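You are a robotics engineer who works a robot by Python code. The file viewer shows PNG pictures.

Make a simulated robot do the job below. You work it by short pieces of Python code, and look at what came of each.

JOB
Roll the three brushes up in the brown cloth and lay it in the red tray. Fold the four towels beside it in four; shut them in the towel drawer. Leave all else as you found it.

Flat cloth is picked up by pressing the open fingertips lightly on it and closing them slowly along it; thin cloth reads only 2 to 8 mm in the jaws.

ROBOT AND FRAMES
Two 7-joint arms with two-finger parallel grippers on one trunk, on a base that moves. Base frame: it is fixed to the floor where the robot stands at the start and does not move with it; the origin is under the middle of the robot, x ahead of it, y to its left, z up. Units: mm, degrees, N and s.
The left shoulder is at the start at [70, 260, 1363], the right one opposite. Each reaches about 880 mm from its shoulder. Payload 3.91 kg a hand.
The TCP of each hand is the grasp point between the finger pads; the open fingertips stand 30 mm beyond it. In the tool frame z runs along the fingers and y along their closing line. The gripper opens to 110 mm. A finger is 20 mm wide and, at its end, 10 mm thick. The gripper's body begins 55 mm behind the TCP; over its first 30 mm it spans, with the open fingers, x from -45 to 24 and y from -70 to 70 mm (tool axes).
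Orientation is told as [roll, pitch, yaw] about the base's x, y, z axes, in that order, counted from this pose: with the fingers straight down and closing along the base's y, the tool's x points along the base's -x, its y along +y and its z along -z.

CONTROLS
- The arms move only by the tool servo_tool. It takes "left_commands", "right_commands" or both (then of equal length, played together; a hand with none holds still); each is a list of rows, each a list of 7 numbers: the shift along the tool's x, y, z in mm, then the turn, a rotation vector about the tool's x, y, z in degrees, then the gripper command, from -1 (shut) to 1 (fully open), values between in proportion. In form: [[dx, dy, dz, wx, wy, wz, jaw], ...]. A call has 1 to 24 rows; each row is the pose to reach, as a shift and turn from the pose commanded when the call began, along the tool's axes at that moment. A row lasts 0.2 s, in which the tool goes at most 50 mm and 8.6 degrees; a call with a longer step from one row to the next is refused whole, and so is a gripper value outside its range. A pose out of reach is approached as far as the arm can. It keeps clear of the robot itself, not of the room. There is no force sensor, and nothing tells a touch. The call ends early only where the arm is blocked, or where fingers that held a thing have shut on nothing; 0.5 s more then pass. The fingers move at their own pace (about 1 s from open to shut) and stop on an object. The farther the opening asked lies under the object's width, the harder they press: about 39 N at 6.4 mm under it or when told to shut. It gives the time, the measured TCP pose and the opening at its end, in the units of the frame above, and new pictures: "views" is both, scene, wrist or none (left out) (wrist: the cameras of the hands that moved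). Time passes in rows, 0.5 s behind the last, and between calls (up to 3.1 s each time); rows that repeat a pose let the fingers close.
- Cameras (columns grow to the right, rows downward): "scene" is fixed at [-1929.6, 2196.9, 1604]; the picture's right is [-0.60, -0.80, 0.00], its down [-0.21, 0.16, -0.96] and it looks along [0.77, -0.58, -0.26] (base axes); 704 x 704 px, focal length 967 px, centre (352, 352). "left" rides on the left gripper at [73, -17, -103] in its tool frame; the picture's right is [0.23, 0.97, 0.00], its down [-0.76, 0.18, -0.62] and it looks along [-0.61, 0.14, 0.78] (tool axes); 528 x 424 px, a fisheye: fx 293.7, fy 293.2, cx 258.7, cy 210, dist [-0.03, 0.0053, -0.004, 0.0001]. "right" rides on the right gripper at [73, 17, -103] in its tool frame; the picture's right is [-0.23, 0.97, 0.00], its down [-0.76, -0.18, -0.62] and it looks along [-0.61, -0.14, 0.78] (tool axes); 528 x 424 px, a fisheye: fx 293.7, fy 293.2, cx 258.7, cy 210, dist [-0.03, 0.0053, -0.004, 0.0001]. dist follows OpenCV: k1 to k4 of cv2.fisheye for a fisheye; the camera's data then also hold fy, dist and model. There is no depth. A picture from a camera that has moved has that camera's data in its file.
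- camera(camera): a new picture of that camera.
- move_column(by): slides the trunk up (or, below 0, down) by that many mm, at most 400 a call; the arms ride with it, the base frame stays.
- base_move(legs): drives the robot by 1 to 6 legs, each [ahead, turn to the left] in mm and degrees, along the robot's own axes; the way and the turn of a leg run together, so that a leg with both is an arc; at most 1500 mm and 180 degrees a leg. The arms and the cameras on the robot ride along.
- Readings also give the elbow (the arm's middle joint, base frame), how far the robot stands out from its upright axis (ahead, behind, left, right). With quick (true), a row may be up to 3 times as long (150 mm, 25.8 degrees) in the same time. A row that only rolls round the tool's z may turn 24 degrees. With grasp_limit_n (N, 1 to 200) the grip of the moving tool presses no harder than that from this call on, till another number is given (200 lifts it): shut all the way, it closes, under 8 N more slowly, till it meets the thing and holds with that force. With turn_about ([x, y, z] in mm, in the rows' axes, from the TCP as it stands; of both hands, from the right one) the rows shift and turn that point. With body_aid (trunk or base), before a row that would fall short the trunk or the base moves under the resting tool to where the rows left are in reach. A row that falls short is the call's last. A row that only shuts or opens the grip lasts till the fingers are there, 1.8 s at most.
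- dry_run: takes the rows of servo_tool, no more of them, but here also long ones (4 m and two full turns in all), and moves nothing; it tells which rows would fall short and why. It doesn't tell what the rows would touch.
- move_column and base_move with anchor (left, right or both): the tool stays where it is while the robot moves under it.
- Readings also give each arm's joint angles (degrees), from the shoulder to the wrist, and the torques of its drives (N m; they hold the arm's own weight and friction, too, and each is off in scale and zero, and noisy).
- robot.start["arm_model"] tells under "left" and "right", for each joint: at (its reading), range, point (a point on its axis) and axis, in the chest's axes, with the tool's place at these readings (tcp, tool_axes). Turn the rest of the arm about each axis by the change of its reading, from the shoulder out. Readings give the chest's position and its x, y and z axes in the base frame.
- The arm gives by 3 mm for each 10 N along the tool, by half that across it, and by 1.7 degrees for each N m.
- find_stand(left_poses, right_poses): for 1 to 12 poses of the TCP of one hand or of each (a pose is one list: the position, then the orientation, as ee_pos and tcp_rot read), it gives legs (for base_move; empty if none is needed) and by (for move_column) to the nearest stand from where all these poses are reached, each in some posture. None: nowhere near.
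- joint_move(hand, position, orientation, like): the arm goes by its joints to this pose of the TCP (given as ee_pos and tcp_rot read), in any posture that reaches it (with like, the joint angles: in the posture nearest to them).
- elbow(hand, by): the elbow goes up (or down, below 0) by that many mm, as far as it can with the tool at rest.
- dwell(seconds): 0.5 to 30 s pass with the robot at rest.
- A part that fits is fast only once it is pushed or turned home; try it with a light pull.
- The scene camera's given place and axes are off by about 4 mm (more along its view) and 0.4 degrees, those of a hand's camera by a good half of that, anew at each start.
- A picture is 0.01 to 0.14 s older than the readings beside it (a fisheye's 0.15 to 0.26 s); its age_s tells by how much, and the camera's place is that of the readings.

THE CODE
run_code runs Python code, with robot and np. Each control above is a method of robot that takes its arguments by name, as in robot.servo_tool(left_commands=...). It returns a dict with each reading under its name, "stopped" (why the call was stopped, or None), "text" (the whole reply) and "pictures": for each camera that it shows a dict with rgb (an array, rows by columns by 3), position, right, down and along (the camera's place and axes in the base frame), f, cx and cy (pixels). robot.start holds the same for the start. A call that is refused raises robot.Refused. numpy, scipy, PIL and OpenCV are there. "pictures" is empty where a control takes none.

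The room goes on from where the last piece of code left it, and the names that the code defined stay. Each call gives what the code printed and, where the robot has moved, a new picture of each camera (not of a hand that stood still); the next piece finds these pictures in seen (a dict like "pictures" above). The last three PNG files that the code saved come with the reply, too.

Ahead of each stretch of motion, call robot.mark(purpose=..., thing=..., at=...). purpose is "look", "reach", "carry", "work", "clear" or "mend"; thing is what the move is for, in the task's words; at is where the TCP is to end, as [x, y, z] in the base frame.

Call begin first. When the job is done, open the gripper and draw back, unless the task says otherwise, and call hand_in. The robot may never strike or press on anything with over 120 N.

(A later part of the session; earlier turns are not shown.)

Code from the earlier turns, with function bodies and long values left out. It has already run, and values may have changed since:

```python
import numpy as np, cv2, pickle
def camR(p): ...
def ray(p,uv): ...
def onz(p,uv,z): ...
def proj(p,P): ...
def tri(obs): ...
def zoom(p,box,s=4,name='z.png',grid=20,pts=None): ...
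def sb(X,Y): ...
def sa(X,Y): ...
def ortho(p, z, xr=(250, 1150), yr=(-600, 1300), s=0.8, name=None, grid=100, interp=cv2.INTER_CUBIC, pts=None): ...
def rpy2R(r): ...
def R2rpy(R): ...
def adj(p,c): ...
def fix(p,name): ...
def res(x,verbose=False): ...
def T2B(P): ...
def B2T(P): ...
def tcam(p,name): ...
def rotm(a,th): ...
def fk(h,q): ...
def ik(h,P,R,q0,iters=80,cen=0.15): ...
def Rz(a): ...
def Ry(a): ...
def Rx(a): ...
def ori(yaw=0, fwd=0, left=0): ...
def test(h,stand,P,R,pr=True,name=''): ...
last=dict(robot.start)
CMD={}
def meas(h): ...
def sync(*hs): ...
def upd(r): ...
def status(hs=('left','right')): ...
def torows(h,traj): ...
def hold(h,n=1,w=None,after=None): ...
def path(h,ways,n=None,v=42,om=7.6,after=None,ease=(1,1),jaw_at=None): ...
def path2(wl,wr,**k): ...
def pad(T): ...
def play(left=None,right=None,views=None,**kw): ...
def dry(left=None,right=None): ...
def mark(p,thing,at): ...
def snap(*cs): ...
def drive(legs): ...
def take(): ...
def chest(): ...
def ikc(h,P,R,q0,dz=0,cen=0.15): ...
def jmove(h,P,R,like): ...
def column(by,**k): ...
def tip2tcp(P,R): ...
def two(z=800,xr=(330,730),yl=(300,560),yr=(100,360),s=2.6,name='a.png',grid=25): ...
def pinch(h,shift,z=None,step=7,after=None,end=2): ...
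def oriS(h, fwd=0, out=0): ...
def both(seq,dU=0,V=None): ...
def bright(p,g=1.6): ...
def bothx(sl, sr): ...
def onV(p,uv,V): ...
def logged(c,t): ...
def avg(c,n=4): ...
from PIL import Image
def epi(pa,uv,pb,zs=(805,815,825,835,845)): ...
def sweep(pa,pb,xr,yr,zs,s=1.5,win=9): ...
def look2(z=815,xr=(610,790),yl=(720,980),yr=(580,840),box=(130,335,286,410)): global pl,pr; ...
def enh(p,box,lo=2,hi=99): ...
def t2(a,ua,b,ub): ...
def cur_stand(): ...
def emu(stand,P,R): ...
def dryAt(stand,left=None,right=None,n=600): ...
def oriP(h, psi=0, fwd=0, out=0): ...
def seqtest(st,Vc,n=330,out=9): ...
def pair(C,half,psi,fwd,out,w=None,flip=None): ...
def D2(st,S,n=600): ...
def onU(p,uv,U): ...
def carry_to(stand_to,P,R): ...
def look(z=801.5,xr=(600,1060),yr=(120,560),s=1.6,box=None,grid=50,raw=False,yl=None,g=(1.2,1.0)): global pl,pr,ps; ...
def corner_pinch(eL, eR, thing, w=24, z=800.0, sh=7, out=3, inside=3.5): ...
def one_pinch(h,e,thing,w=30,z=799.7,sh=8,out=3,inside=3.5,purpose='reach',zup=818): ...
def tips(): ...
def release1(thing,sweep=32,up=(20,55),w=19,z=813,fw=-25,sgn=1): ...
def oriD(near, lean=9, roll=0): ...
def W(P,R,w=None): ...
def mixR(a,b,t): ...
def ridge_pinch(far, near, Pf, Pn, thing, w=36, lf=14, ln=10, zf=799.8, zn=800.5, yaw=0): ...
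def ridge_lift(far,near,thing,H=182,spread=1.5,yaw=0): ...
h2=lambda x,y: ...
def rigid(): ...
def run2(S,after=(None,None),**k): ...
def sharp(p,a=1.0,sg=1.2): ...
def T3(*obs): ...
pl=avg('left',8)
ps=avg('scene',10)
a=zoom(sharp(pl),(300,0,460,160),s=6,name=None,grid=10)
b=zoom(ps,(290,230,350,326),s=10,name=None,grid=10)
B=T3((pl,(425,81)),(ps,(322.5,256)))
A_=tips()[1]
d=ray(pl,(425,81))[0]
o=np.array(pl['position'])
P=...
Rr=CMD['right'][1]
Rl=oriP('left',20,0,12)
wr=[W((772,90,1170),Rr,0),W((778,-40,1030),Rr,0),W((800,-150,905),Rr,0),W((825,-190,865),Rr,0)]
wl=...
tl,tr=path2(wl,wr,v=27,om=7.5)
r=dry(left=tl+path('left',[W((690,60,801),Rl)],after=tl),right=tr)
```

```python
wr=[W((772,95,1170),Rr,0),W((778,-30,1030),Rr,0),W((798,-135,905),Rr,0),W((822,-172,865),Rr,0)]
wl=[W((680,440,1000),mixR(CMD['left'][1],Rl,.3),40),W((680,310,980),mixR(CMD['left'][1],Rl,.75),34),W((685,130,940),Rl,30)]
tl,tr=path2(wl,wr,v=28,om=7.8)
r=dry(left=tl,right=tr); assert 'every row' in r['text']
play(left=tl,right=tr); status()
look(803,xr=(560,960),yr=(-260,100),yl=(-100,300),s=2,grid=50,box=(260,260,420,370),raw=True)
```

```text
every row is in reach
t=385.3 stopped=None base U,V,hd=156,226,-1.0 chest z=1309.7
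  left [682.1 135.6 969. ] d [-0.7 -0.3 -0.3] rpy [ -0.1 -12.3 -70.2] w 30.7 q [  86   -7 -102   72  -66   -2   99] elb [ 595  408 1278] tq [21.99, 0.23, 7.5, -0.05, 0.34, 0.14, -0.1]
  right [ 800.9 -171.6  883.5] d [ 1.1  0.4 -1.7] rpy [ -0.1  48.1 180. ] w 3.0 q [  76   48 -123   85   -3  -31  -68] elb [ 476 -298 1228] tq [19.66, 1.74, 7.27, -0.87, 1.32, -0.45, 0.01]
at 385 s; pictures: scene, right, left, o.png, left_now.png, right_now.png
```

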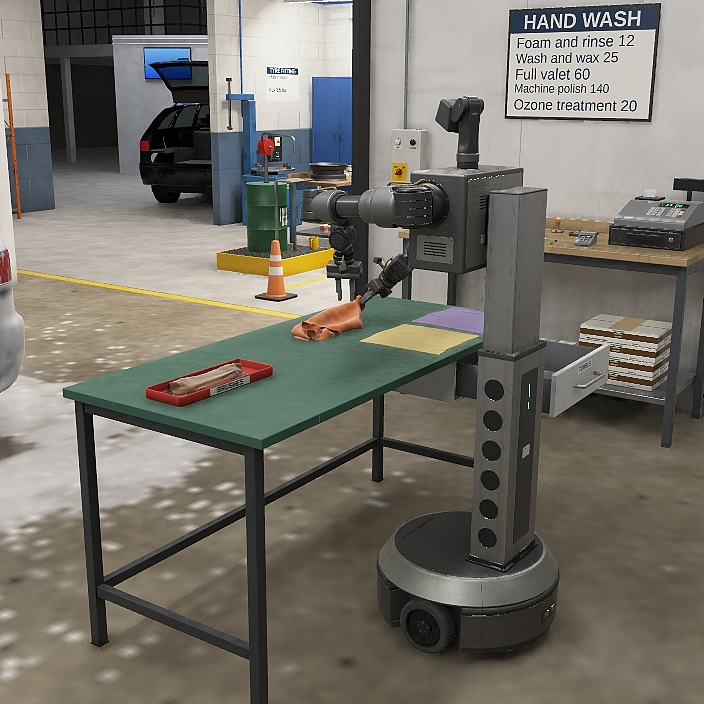

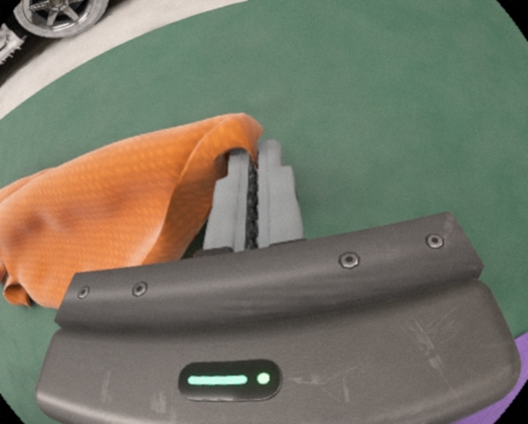

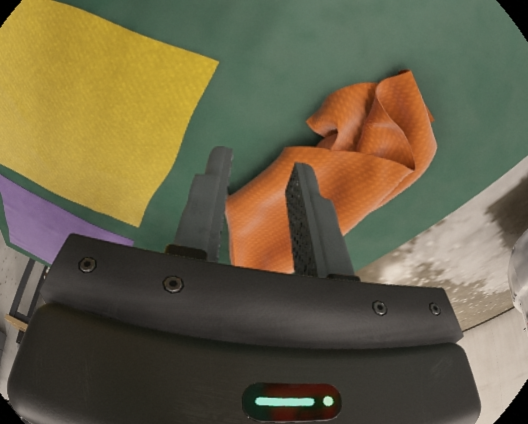

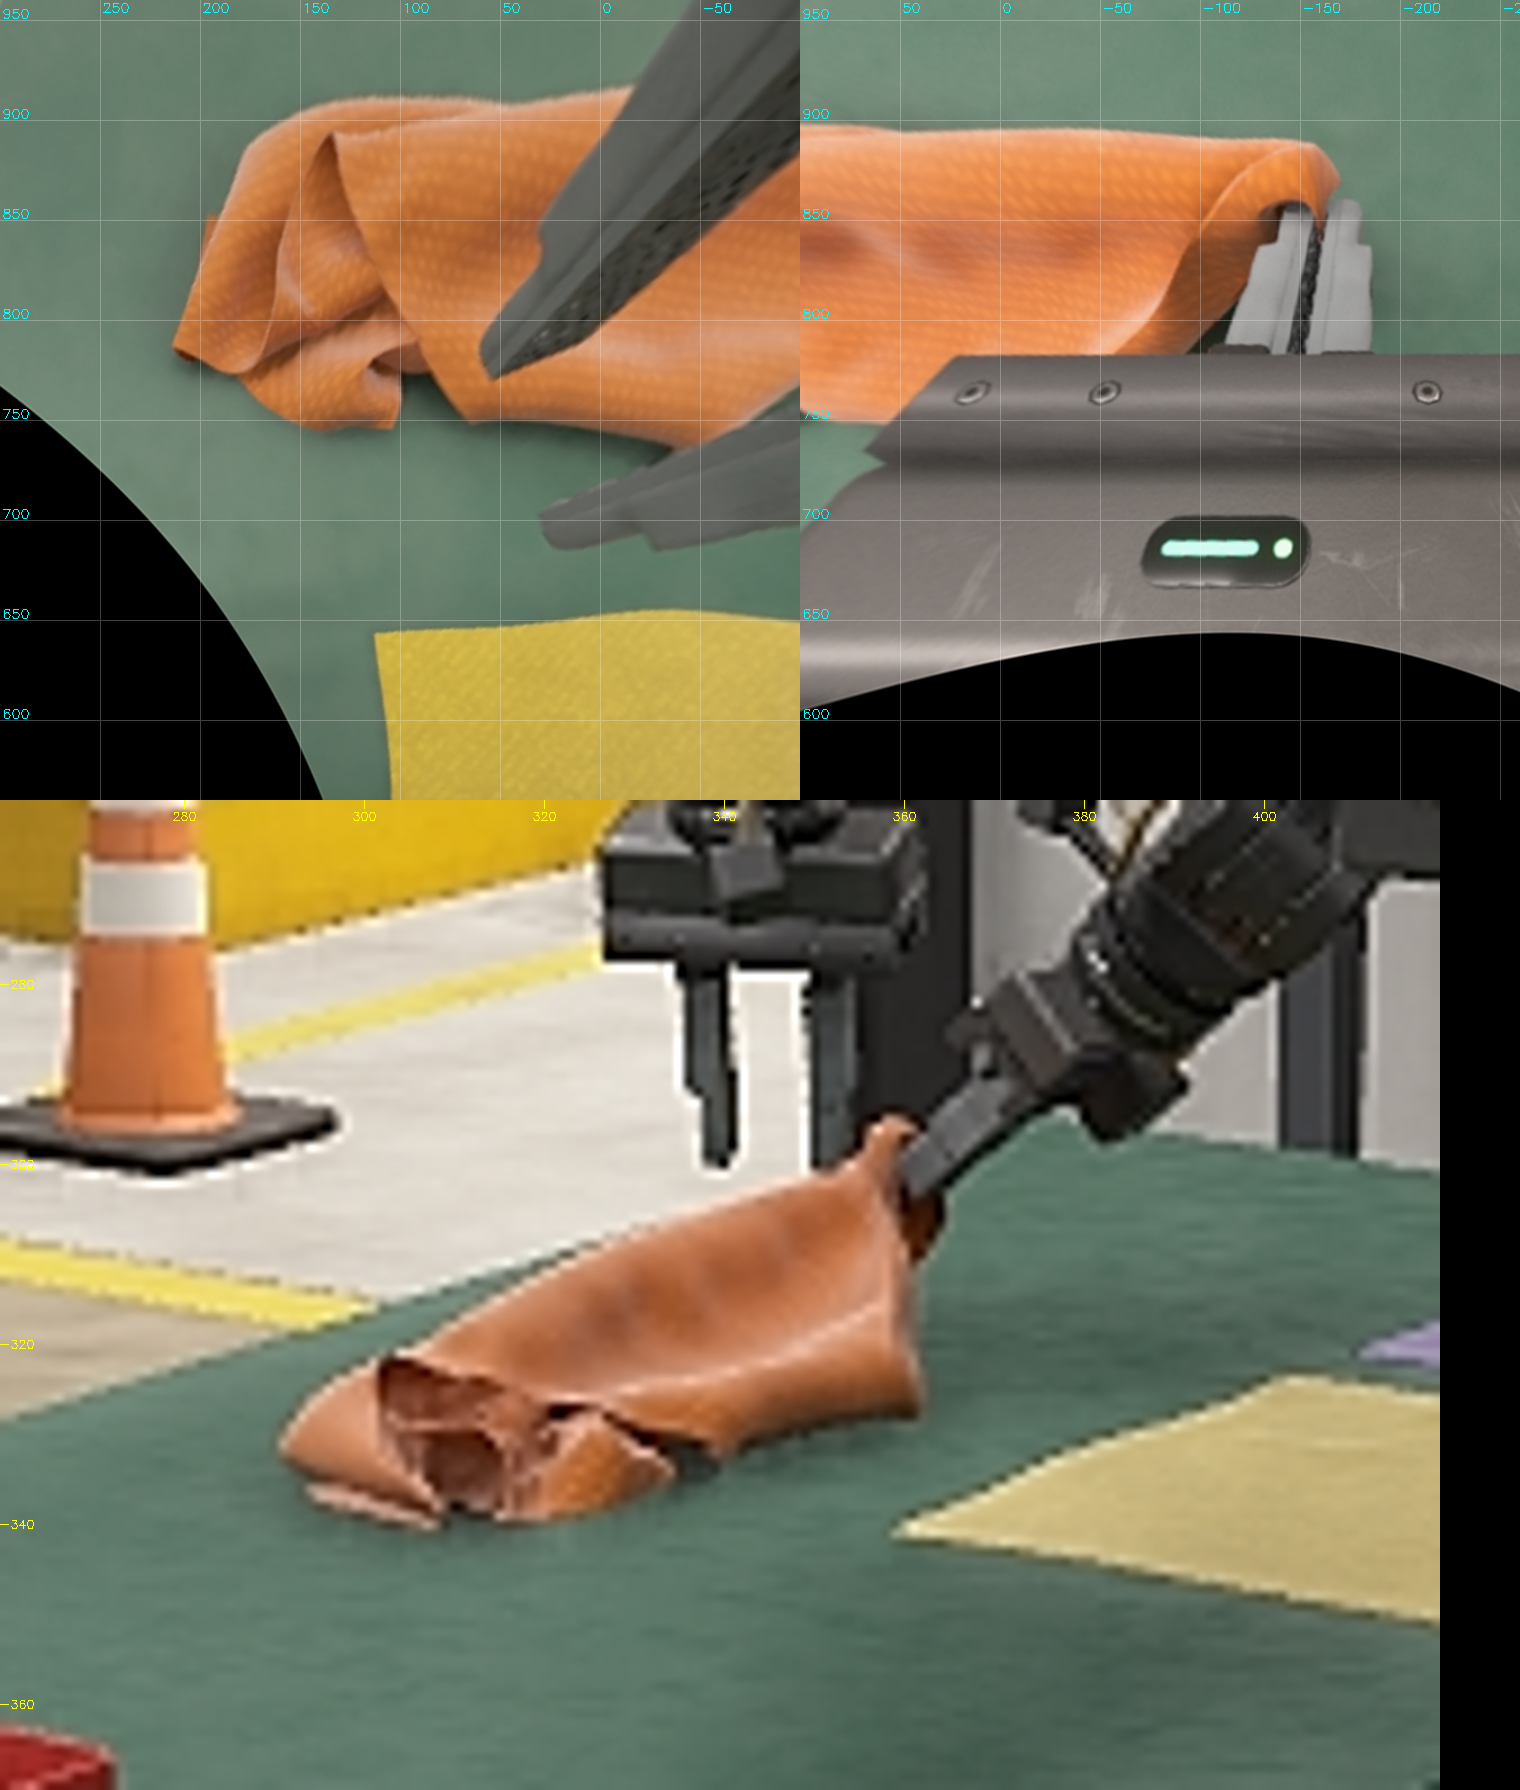

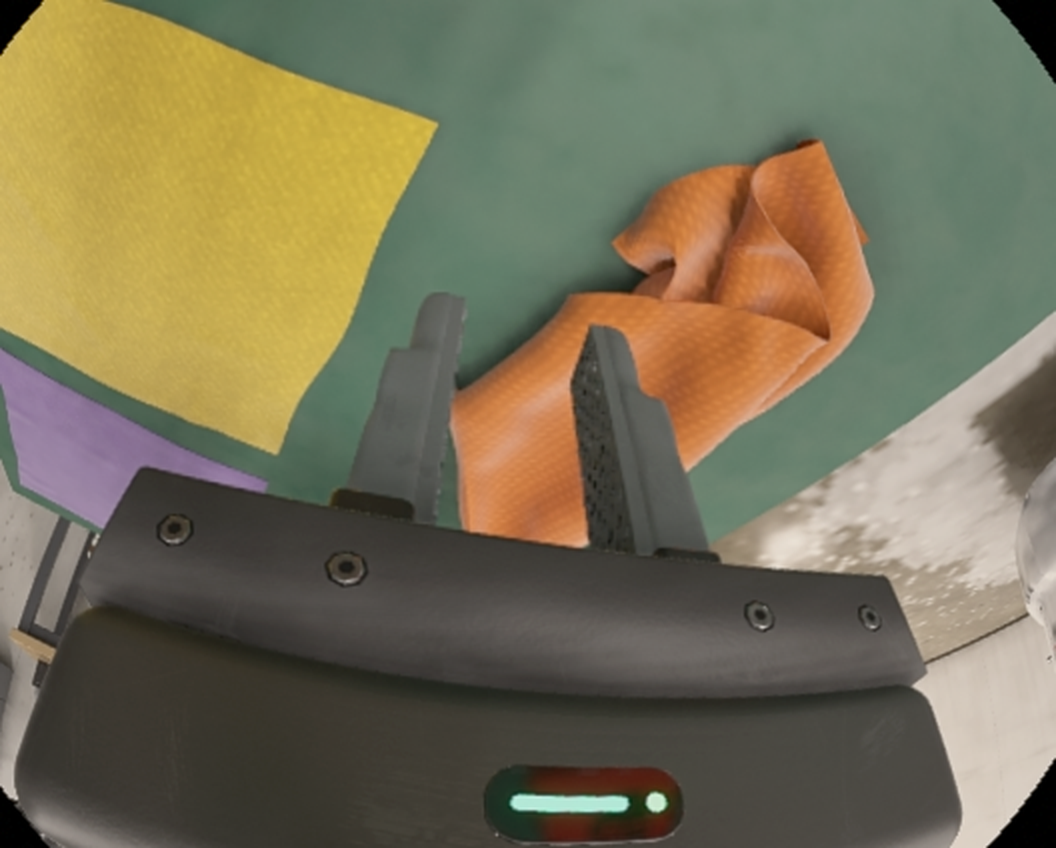

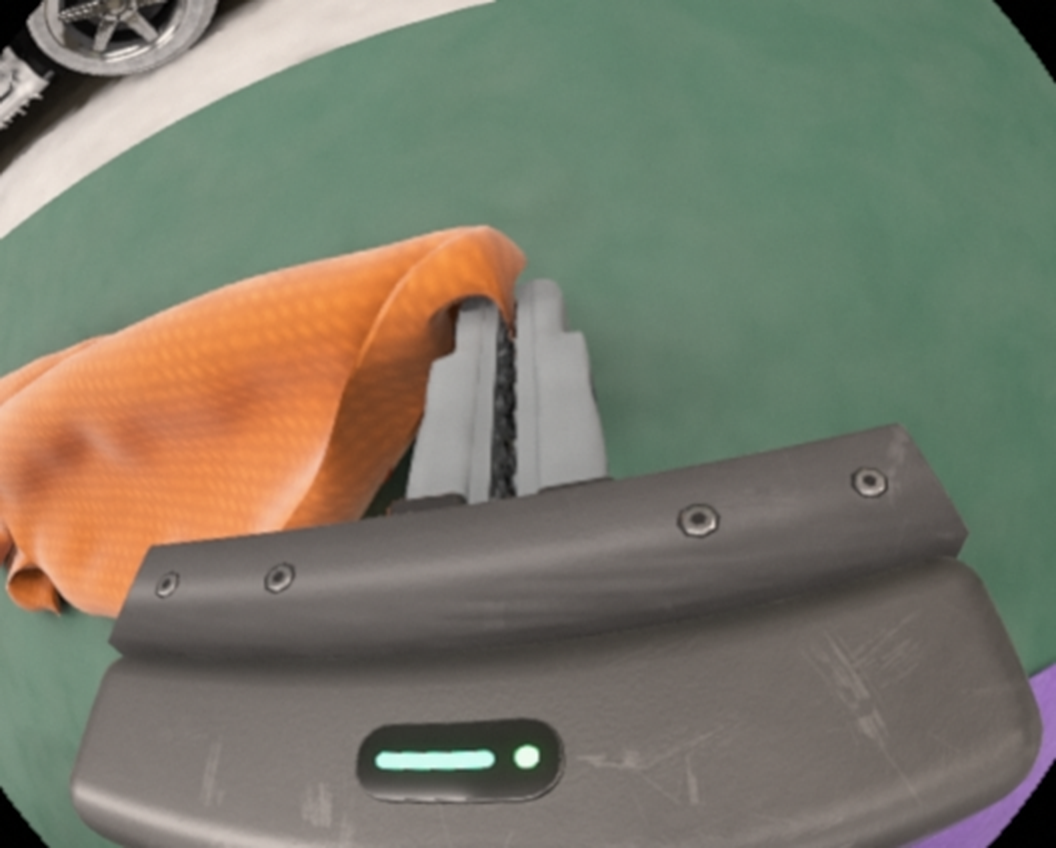

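```python
pl=avg('left',10); ps=avg('scene',12); pr=avg('right',6)
T3((pl,(285,147.5)),(ps,(340,332.5)))
print(np.round(onz(ps,(361.5,328),803)))
T3((pl,(413,170)),(ps,(303,321.5)))
T3((pl,(306,121.5)),(ps,(334.7,334)))
a=zoom(sharp(bright(pl,1.3)),(215,60,445,240),s=5,name=None,grid=20); b=zoom(ps,(288,305,365,345),s=14,name=None,grid=10)
b=np.pad(b,((0,0),(0,a.shape[1]-b.shape[1]),(0,0)))
Image.fromarray(np.vstack([a,b])).save('/tmp/z.png')
```

```text
[750.9  66.4 803.9] 2.6
[732. -33. 803.]
[850.6 147.8 844.1] 0.8
[745.9 106.6 807.4] 1.7
at 385 s; pictures: z.png
```

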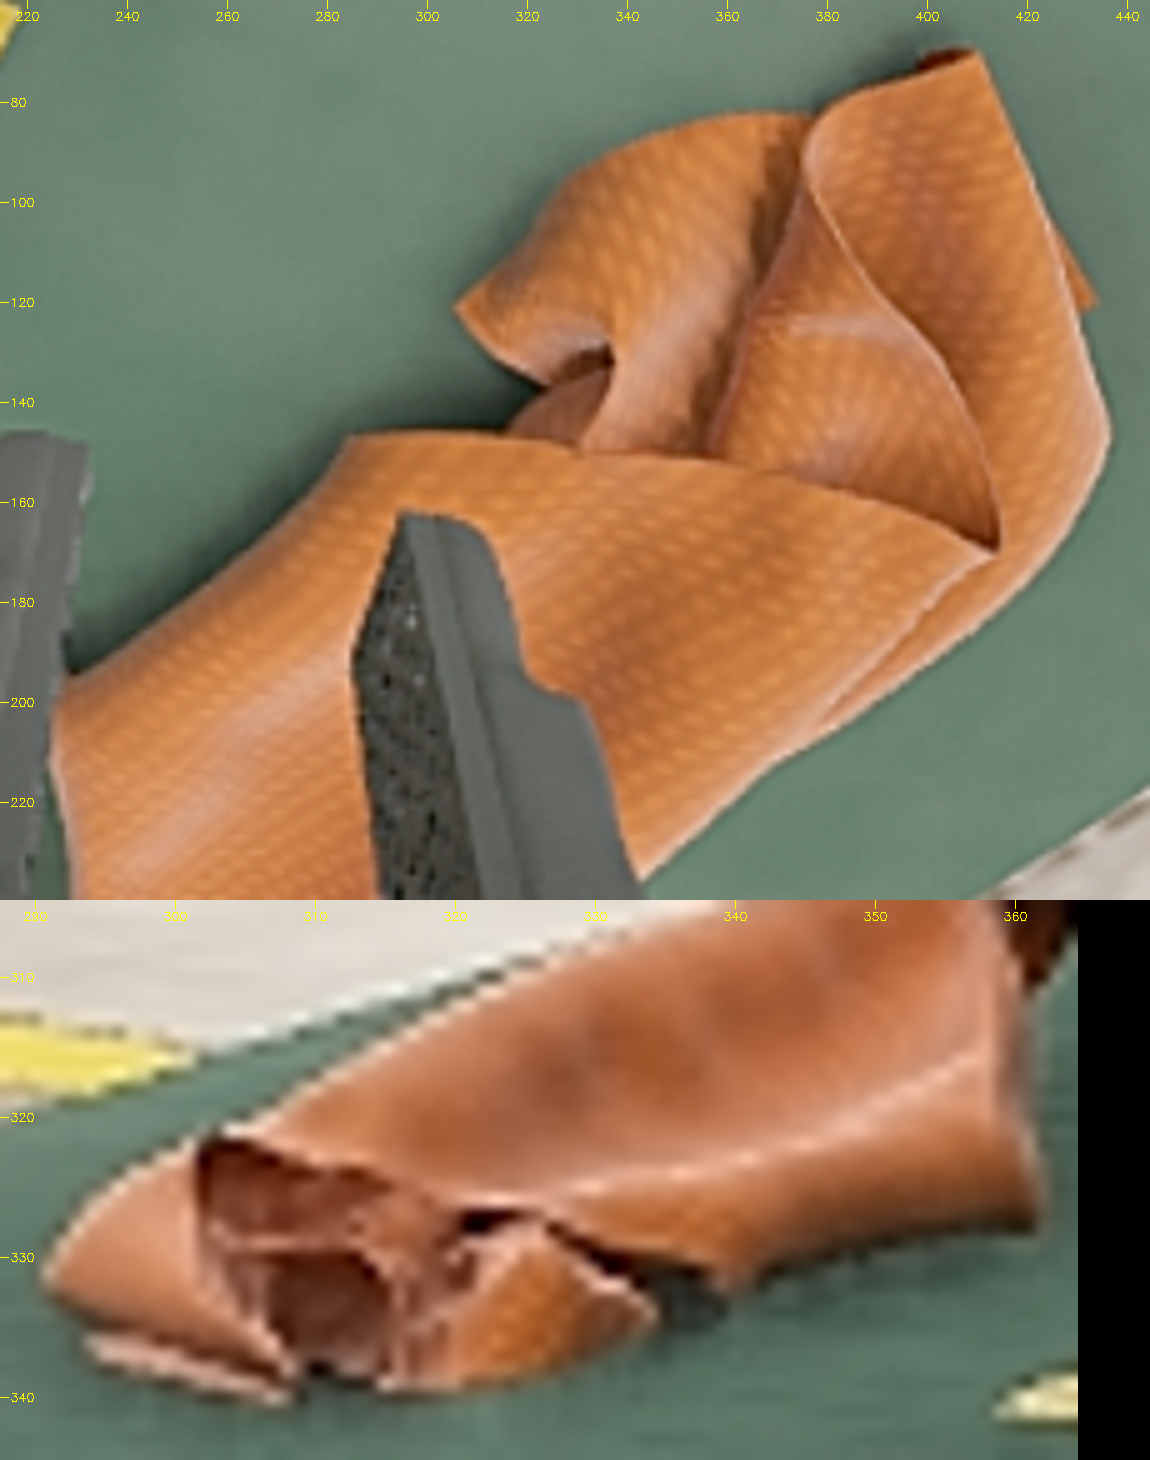

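```python
st=cur_stand()
for dz,yaw,lean in [(0,20,22),(-60,20,18),(-100,15,14),(-100,20,20),(-130,15,12)]:
    R=oriP('left',yaw,0,lean); print(dz,yaw,lean,end=' ')
    dryAt((st[0],st[1],st[2],st[3]+dz),left=[W((720,90,900),R),W((760,54,803),R)],right=[(CMD['right'][0],CMD['right'][1],0)]*2,n=150)
for hd,lean in [(-15,12),(-22,8)]:
    R=oriP('left',10,0,lean); print(hd,lean,end=' ')
    dryAt((st[0],st[1],hd,st[3]),left=[W((720,90,900),R),W((760,54,803),R)],right=[(CMD['right'][0],CMD['right'][1],0)]*2,n=150)
```

```text
0 20 22 left hand would fall short: row 2 (row 2: joint 2 at its end (1 is at the shoulder); short by 25.0 mm and 0.0 degrees; the last pose is in reach with 
-60 20 18 left hand would fall short: row 2 (row 2: joint 2 at its end (1 is at the shoulder); short by 24.0 mm and 0.0 degrees; the last pose is in reach with 
-100 15 14 left hand would fall short: row 2 (row 2: joint 2 at its end (1 is at the shoulder); short by 42.0 mm and 0.0 degrees; no clear posture reaches the la
-100 20 20 every row is in reach
-130 15 12 left hand would fall short: row 2 (row 2: joint 2 at its end (1 is at the shoulder); short by 51.0 mm and 0.0 degrees; no clear posture reaches the la
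-15 12 every row is in reach
-22 8 every row is in reach
at 385 s; pictures: scene
```

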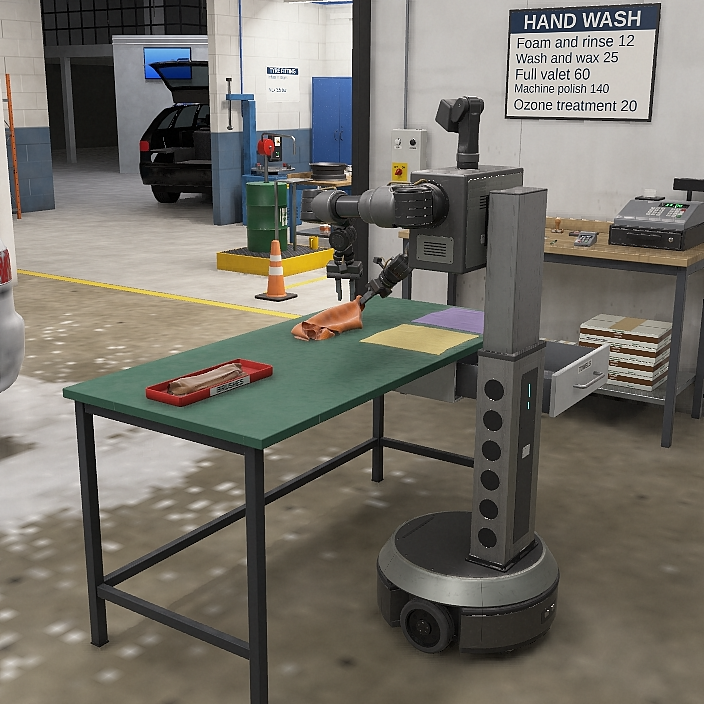

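```python
mark('reach','orange towel',(758,60,832))
r=upd(robot.base_move(legs=[[0,-15.0]],anchor='both')); sync(); print(r['stopped']); status()
RB=oriP('left',8,0,11)
t=path('left',[W((735,80,880),RB,31),W((759,55,842),RB,31)],v=28)
r=dry(left=t+path('left',[W((759,55,803),RB)],after=t)); assert 'every row' in r['text']
play(left=t); status(('left',))
pl=avg('left',8); ps=avg('scene',8)
a=zoom(sharp(bright(pl,1.3)),(150,30,400,250),s=4,name=None,grid=20); b=ortho(bright(pl,1.3),806,xr=(690,866),yr=(-30,150),s=5,grid=25)
Image.fromarray(np.hstack([a,b])).save('/tmp/z.png')
```

```text
None
t=388.6 stopped=None base U,V,hd=152,229,-16.1 chest z=1309.7
  left [682.5 136.1 969. ] d [0. 0. 0.] rpy [ -0.1 -12.  -70.1] w 30.7 q [  86   14 -100   92  -68   -9  113] elb [ 666  418 1276] tq [21.72, -0.17, 8.06, -0.57, 0.17, 0.14, -0.12]
  right [ 801.6 -171.1  883. ] d [0. 0. 0.] rpy [   0.2   48.  -179.5] w 2.2 q [  76   25 -119   67   -9  -22  -68] elb [ 439 -263 1207] tq [24.53, 0.16, 7.87, -1.29, 1.57, -0.33, 0.04]
every row is in reach
t=390.5 stopped=None base U,V,hd=152,229,-16.1 chest z=1309.7
  left [757.9  60.6 871.4] d [-0.3 -0.  -0. ] rpy [ -0.4 -11.  -81.9] w 30.7 q [  77   -8 -111   39  -57   10   75] elb [ 614  286 1217] tq [24.29, -0.16, 4.49, -1.04, 0.28, 0.2, 0.01]
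at 391 s; pictures: scene, left, z.png
```

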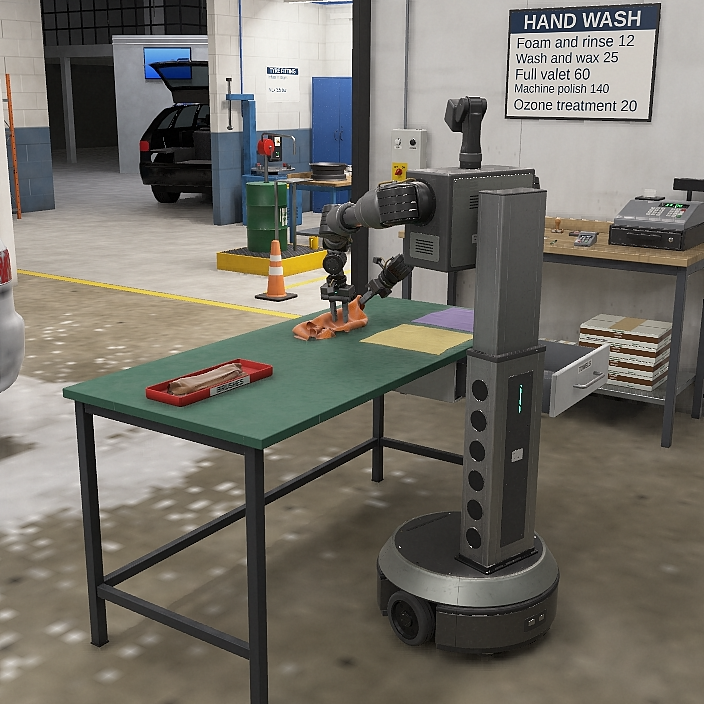

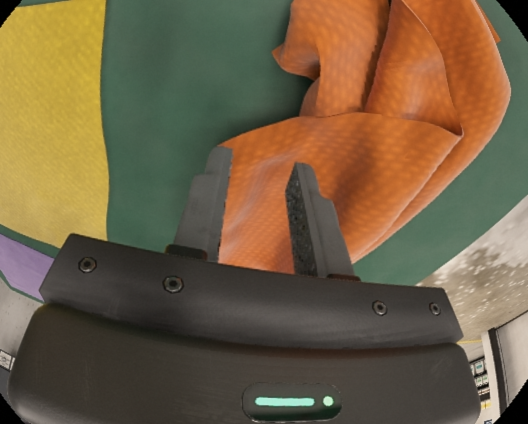

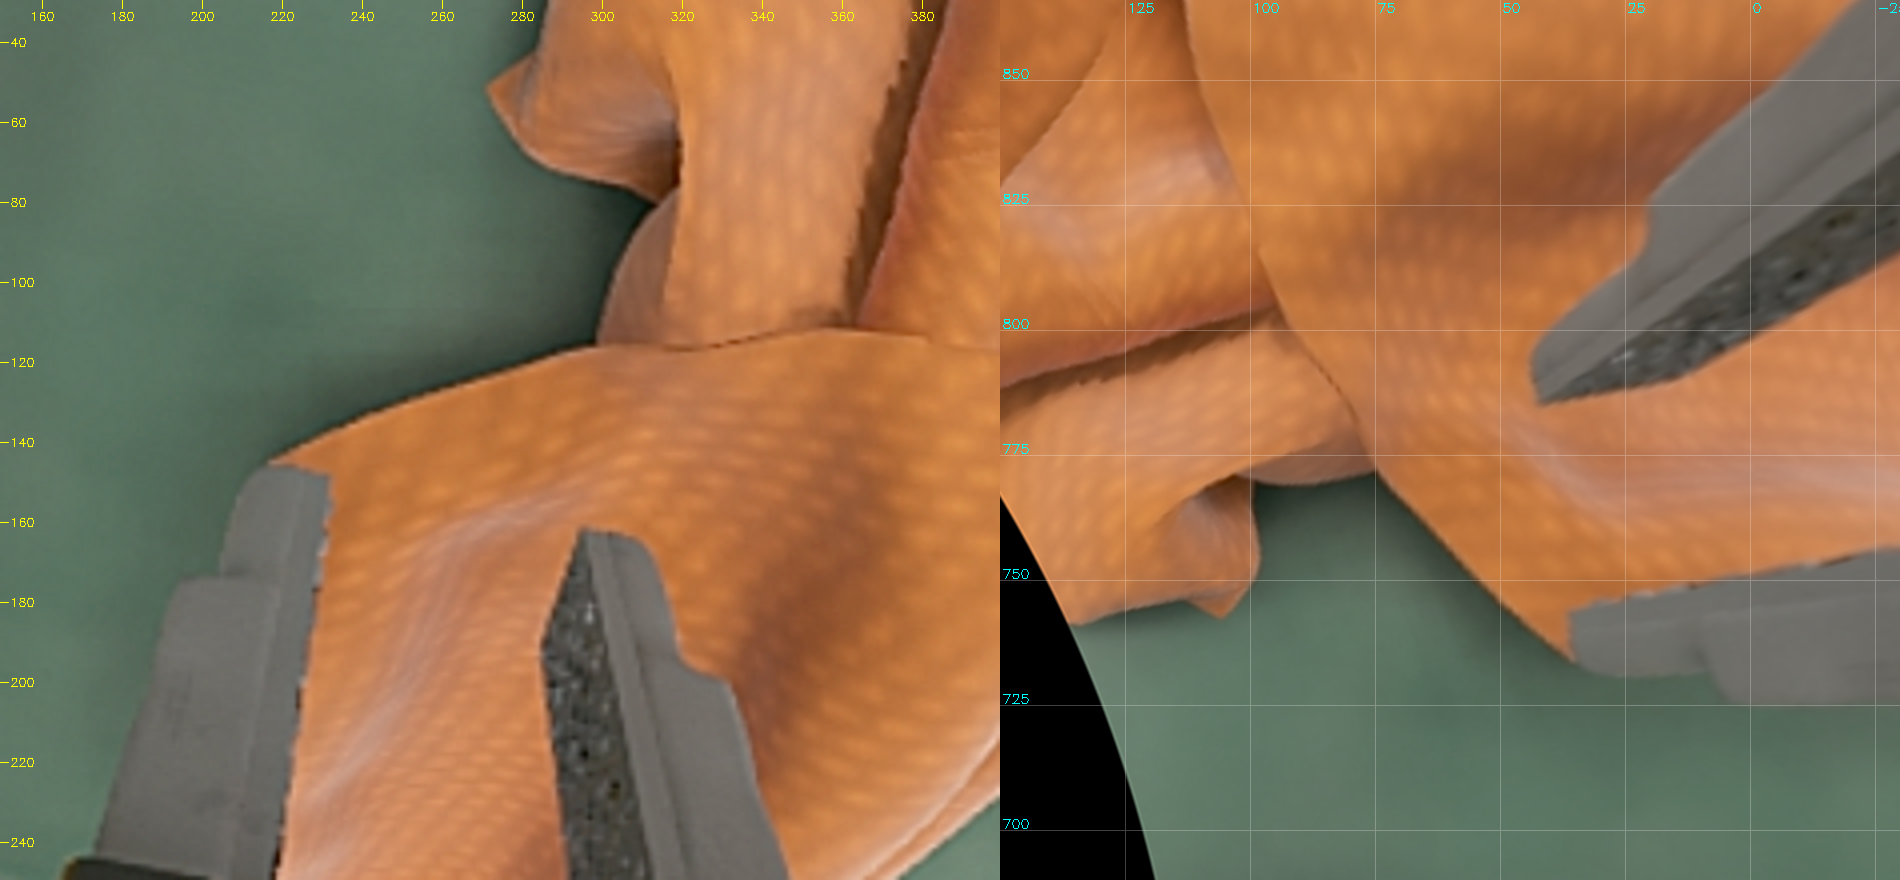

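```python
ps=avg('scene',16); pr=avg('right',8)
a=zoom(ps,(300,290,380,345),s=14,name=None,grid=10,pts=proj(ps,np.array([[733,35,803],[720,20,803],[700,0,803],[732,-33,803]])))
b=np.array(Image.fromarray(pr['rgb']).resize((1056,848),Image.LANCZOS))[:700]; b=np.pad(b,((0,0),(0,a.shape[1]-b.shape[1]),(0,0)))
Image.fromarray(np.vstack([a,b])).save('/tmp/z.png')
```

```text
at 391 s; pictures: z.png
```

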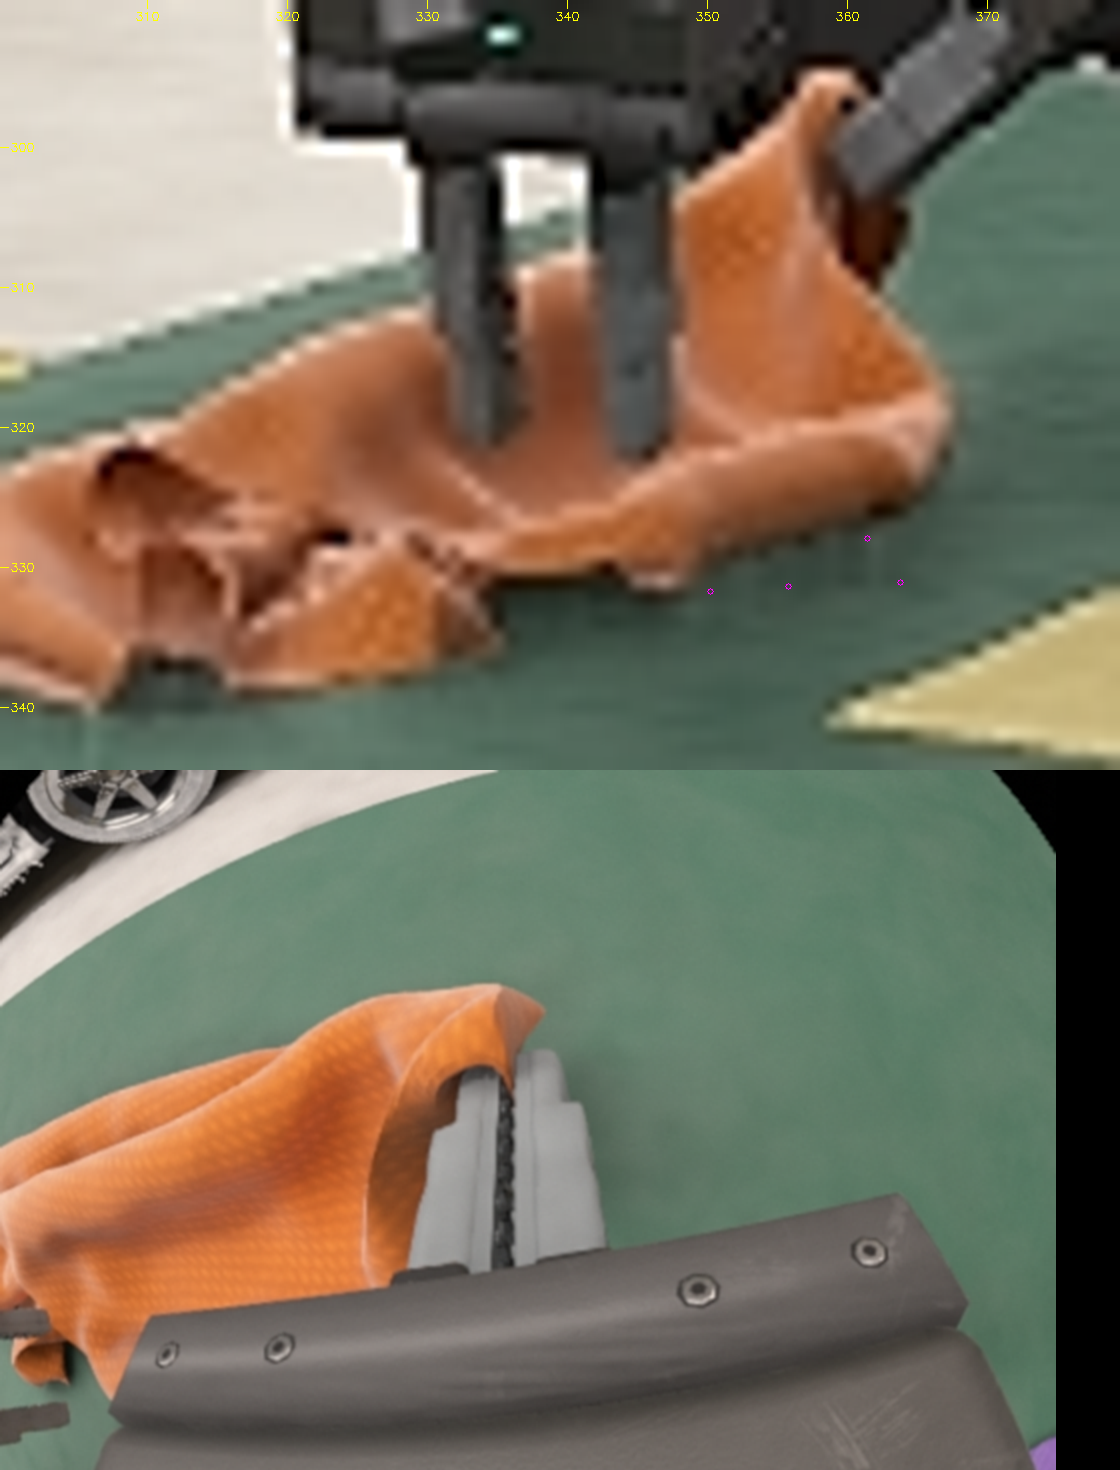

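```python
RB=oriP('left',0,0,11); Pb=np.array([738.,24,802.4])
t=path('left',[W(Pb+[0,2,28],RB,36),W(Pb,RB,36)],v=16)
t+=pinch('left',(5,0,0),step=6,after=t,end=1)
up=path('left',[W(Pb+[-15,25,70],RB,0)],after=t,v=20)
r=dry(left=t+up)
if 'every row' in r['text']:
    mark('reach','orange towel',Pb+[0,0,30]); play(left=t); status(('left',))
    if last['left_grip_width']>1.2:
        mark('work','orange towel',Pb+[-15,25,100]); play(left=up); status(('left',))
pl=avg('left',6); ps=avg('scene',10)
a=zoom(ps,(300,275,380,345),s=12,name=None,grid=10); b=zoom(bright(pl,1.3),(150,50,390,260),s=4,name=None)
Image.fromarray(np.hstack([a,b])).save('/tmp/z.png')
```

```text
every row is in reach
t=395.1 stopped=None base U,V,hd=152,229,-16.1 chest z=1309.7
  left [742.7  29.3 832.9] d [-0.3 -0.5  1.1] rpy [  0.1 -10.9 -90. ] w 3.0 q [  72  -20 -134   21  -46   29   76] elb [ 563  228 1185] tq [22.69, -1.38, 1.49, -3.81, 0.19, 0.28, -0.11]
t=396.6 stopped=None base U,V,hd=152,229,-16.1 chest z=1309.8
  left [722.7  54.9 902.2] d [-0.3  0.1  0.4] rpy [  0.2 -11.  -90. ] w 2.6 q [  83   -4 -114   57  -56    8   81] elb [ 632  306 1252] tq [23.63, -0.09, 5.61, -1.57, 0.1, 0.23, -0.05]
at 397 s; pictures: scene, left, z.png
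```

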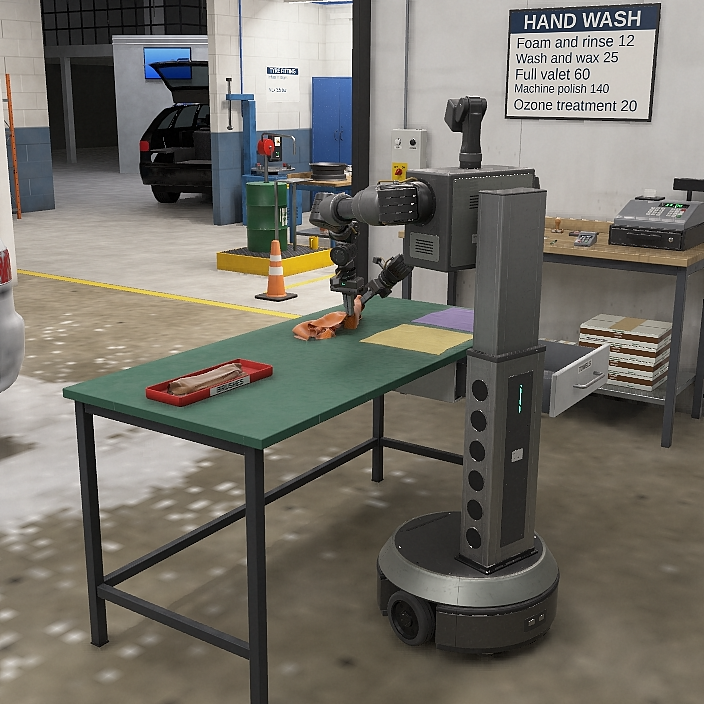

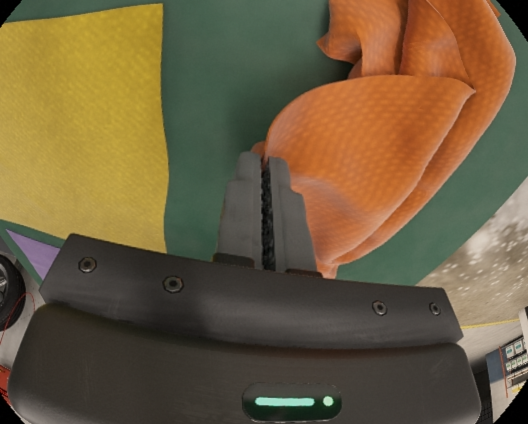

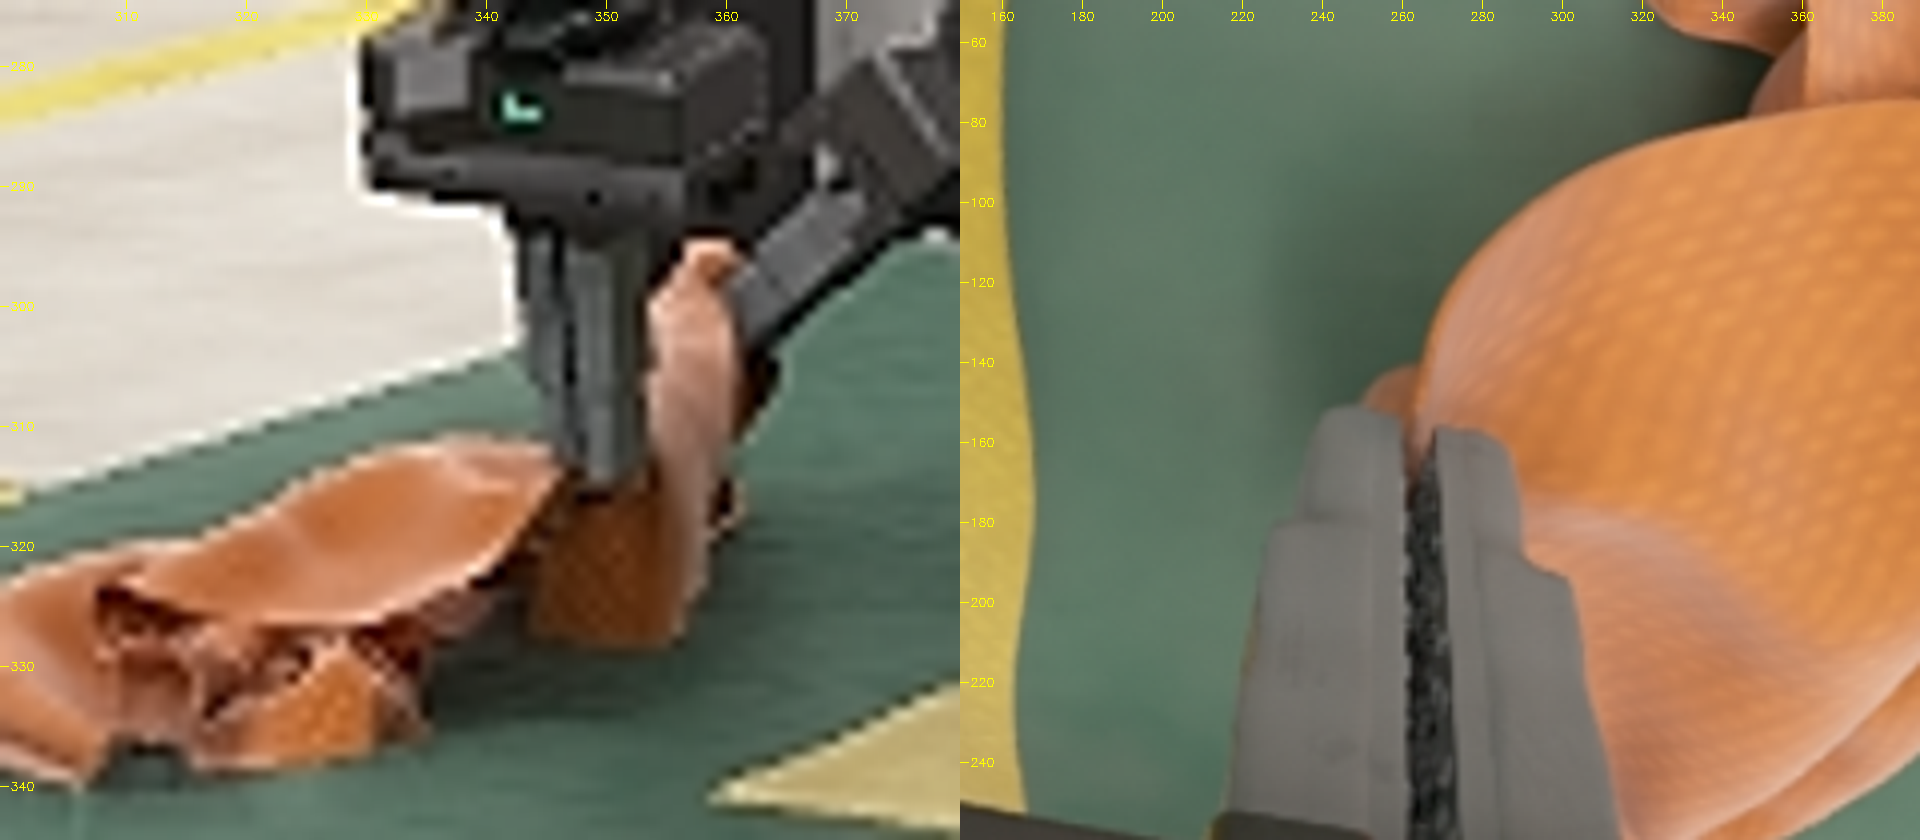

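```python
U0,V0,hd0,_=cur_stand(); G0=(U0,V0,0)
def WT(P,R,w=0):
    p,r=carry_to(G0,P,R); return W(p,r,w)
Rl2=oriS('left',52,3); Rr2=ori(-90,52,3)
eL=WT((880,460,1295),Rl2); eR=WT((880,200,1295),Rr2)
TL,TR=tips()
mid=lambda T,e,h,t,z:W(np.r_[(T+(e[0]+e[1][:,2]*30-T)*t)[:2],z],mixR(CMD[h][1],e[1],t),0)
wl=[mid(TL,eL,'left',.3,1010),mid(TL,eL,'left',.68,1160),eL]; wr=[mid(TR,eR,'right',.3,1005),mid(TR,eR,'right',.68,1160),eR]
tl,tr=path2(wl,wr,v=30)
print([round(np.linalg.norm(a[0]+a[1][:,2]*30-b[0]-b[1][:,2]*30)) for a,b in zip(tl,tr)])
r=dry(left=tl,right=tr)
if 'every row' in r['text']:
    mark('work','orange towel',(860,330,1313)); play(left=tl,right=tr); status()
    drive([[0,float(-hd0)]]); status()
    for i in range(30): robot.camera(camera='left')
    pl=avg('left',4); pr=avg('right',4); ps=avg('scene',8)
    zoom(ps,(190,150,360,360),s=6,name='/tmp/z.png');
```

```text
[242, 243, 241, 239, 238, 237, 236, 236, 236, 237, 238, 240, 242, 245, 248, 252, 258, 260]
every row is in reach
t=401.1 stopped=None base U,V,hd=152,229,-16.1 chest z=1309.8
  left [ 893.9  257.5 1313.5] d [0.8 0.5 0.1] rpy [  52.3   -2.  -108.5] w 2.6 q [ 124   32 -111   94  -57  -16   60] elb [ 614  549 1488] tq [20.34, -0.57, 7.97, -3.56, 0.54, -0.36, -0.07]
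  right [ 820.2    5.3 1313.5] d [-0.1  0.5  0.1] rpy [  52.1    3.  -106.3] w 2.2 q [ 128    0 -119   80  -58   -9  -96] elb [ 452 -102 1530] tq [21.44, 3.39, 5.15, -5.75, 0.41, -0.9, 0.02]
t=403.2 stopped=None base U,V,hd=152,231,0.7 chest z=1309.8
  left [ 856.1  462.2 1312.9] d [0. 0. 0.] rpy [ 52.2  -1.9 -92.2] w 2.6 q [ 124   32 -111   94  -58  -16   60] elb [ 506  665 1487] tq [20.84, -0.97, 7.73, -4.32, 0.61, -0.31, -0.05]
  right [ 856.6  200.  1313.3] d [0. 0. 0.] rpy [ 52.    2.9 -89.9] w 2.2 q [ 128    1 -119   80  -57   -9  -97] elb [ 532   -5 1530] tq [22.04, 3.19, 5.9, -6.07, 0.45, -0.85, -0.01]
at 405 s; pictures: scene, right, left, z.png
```

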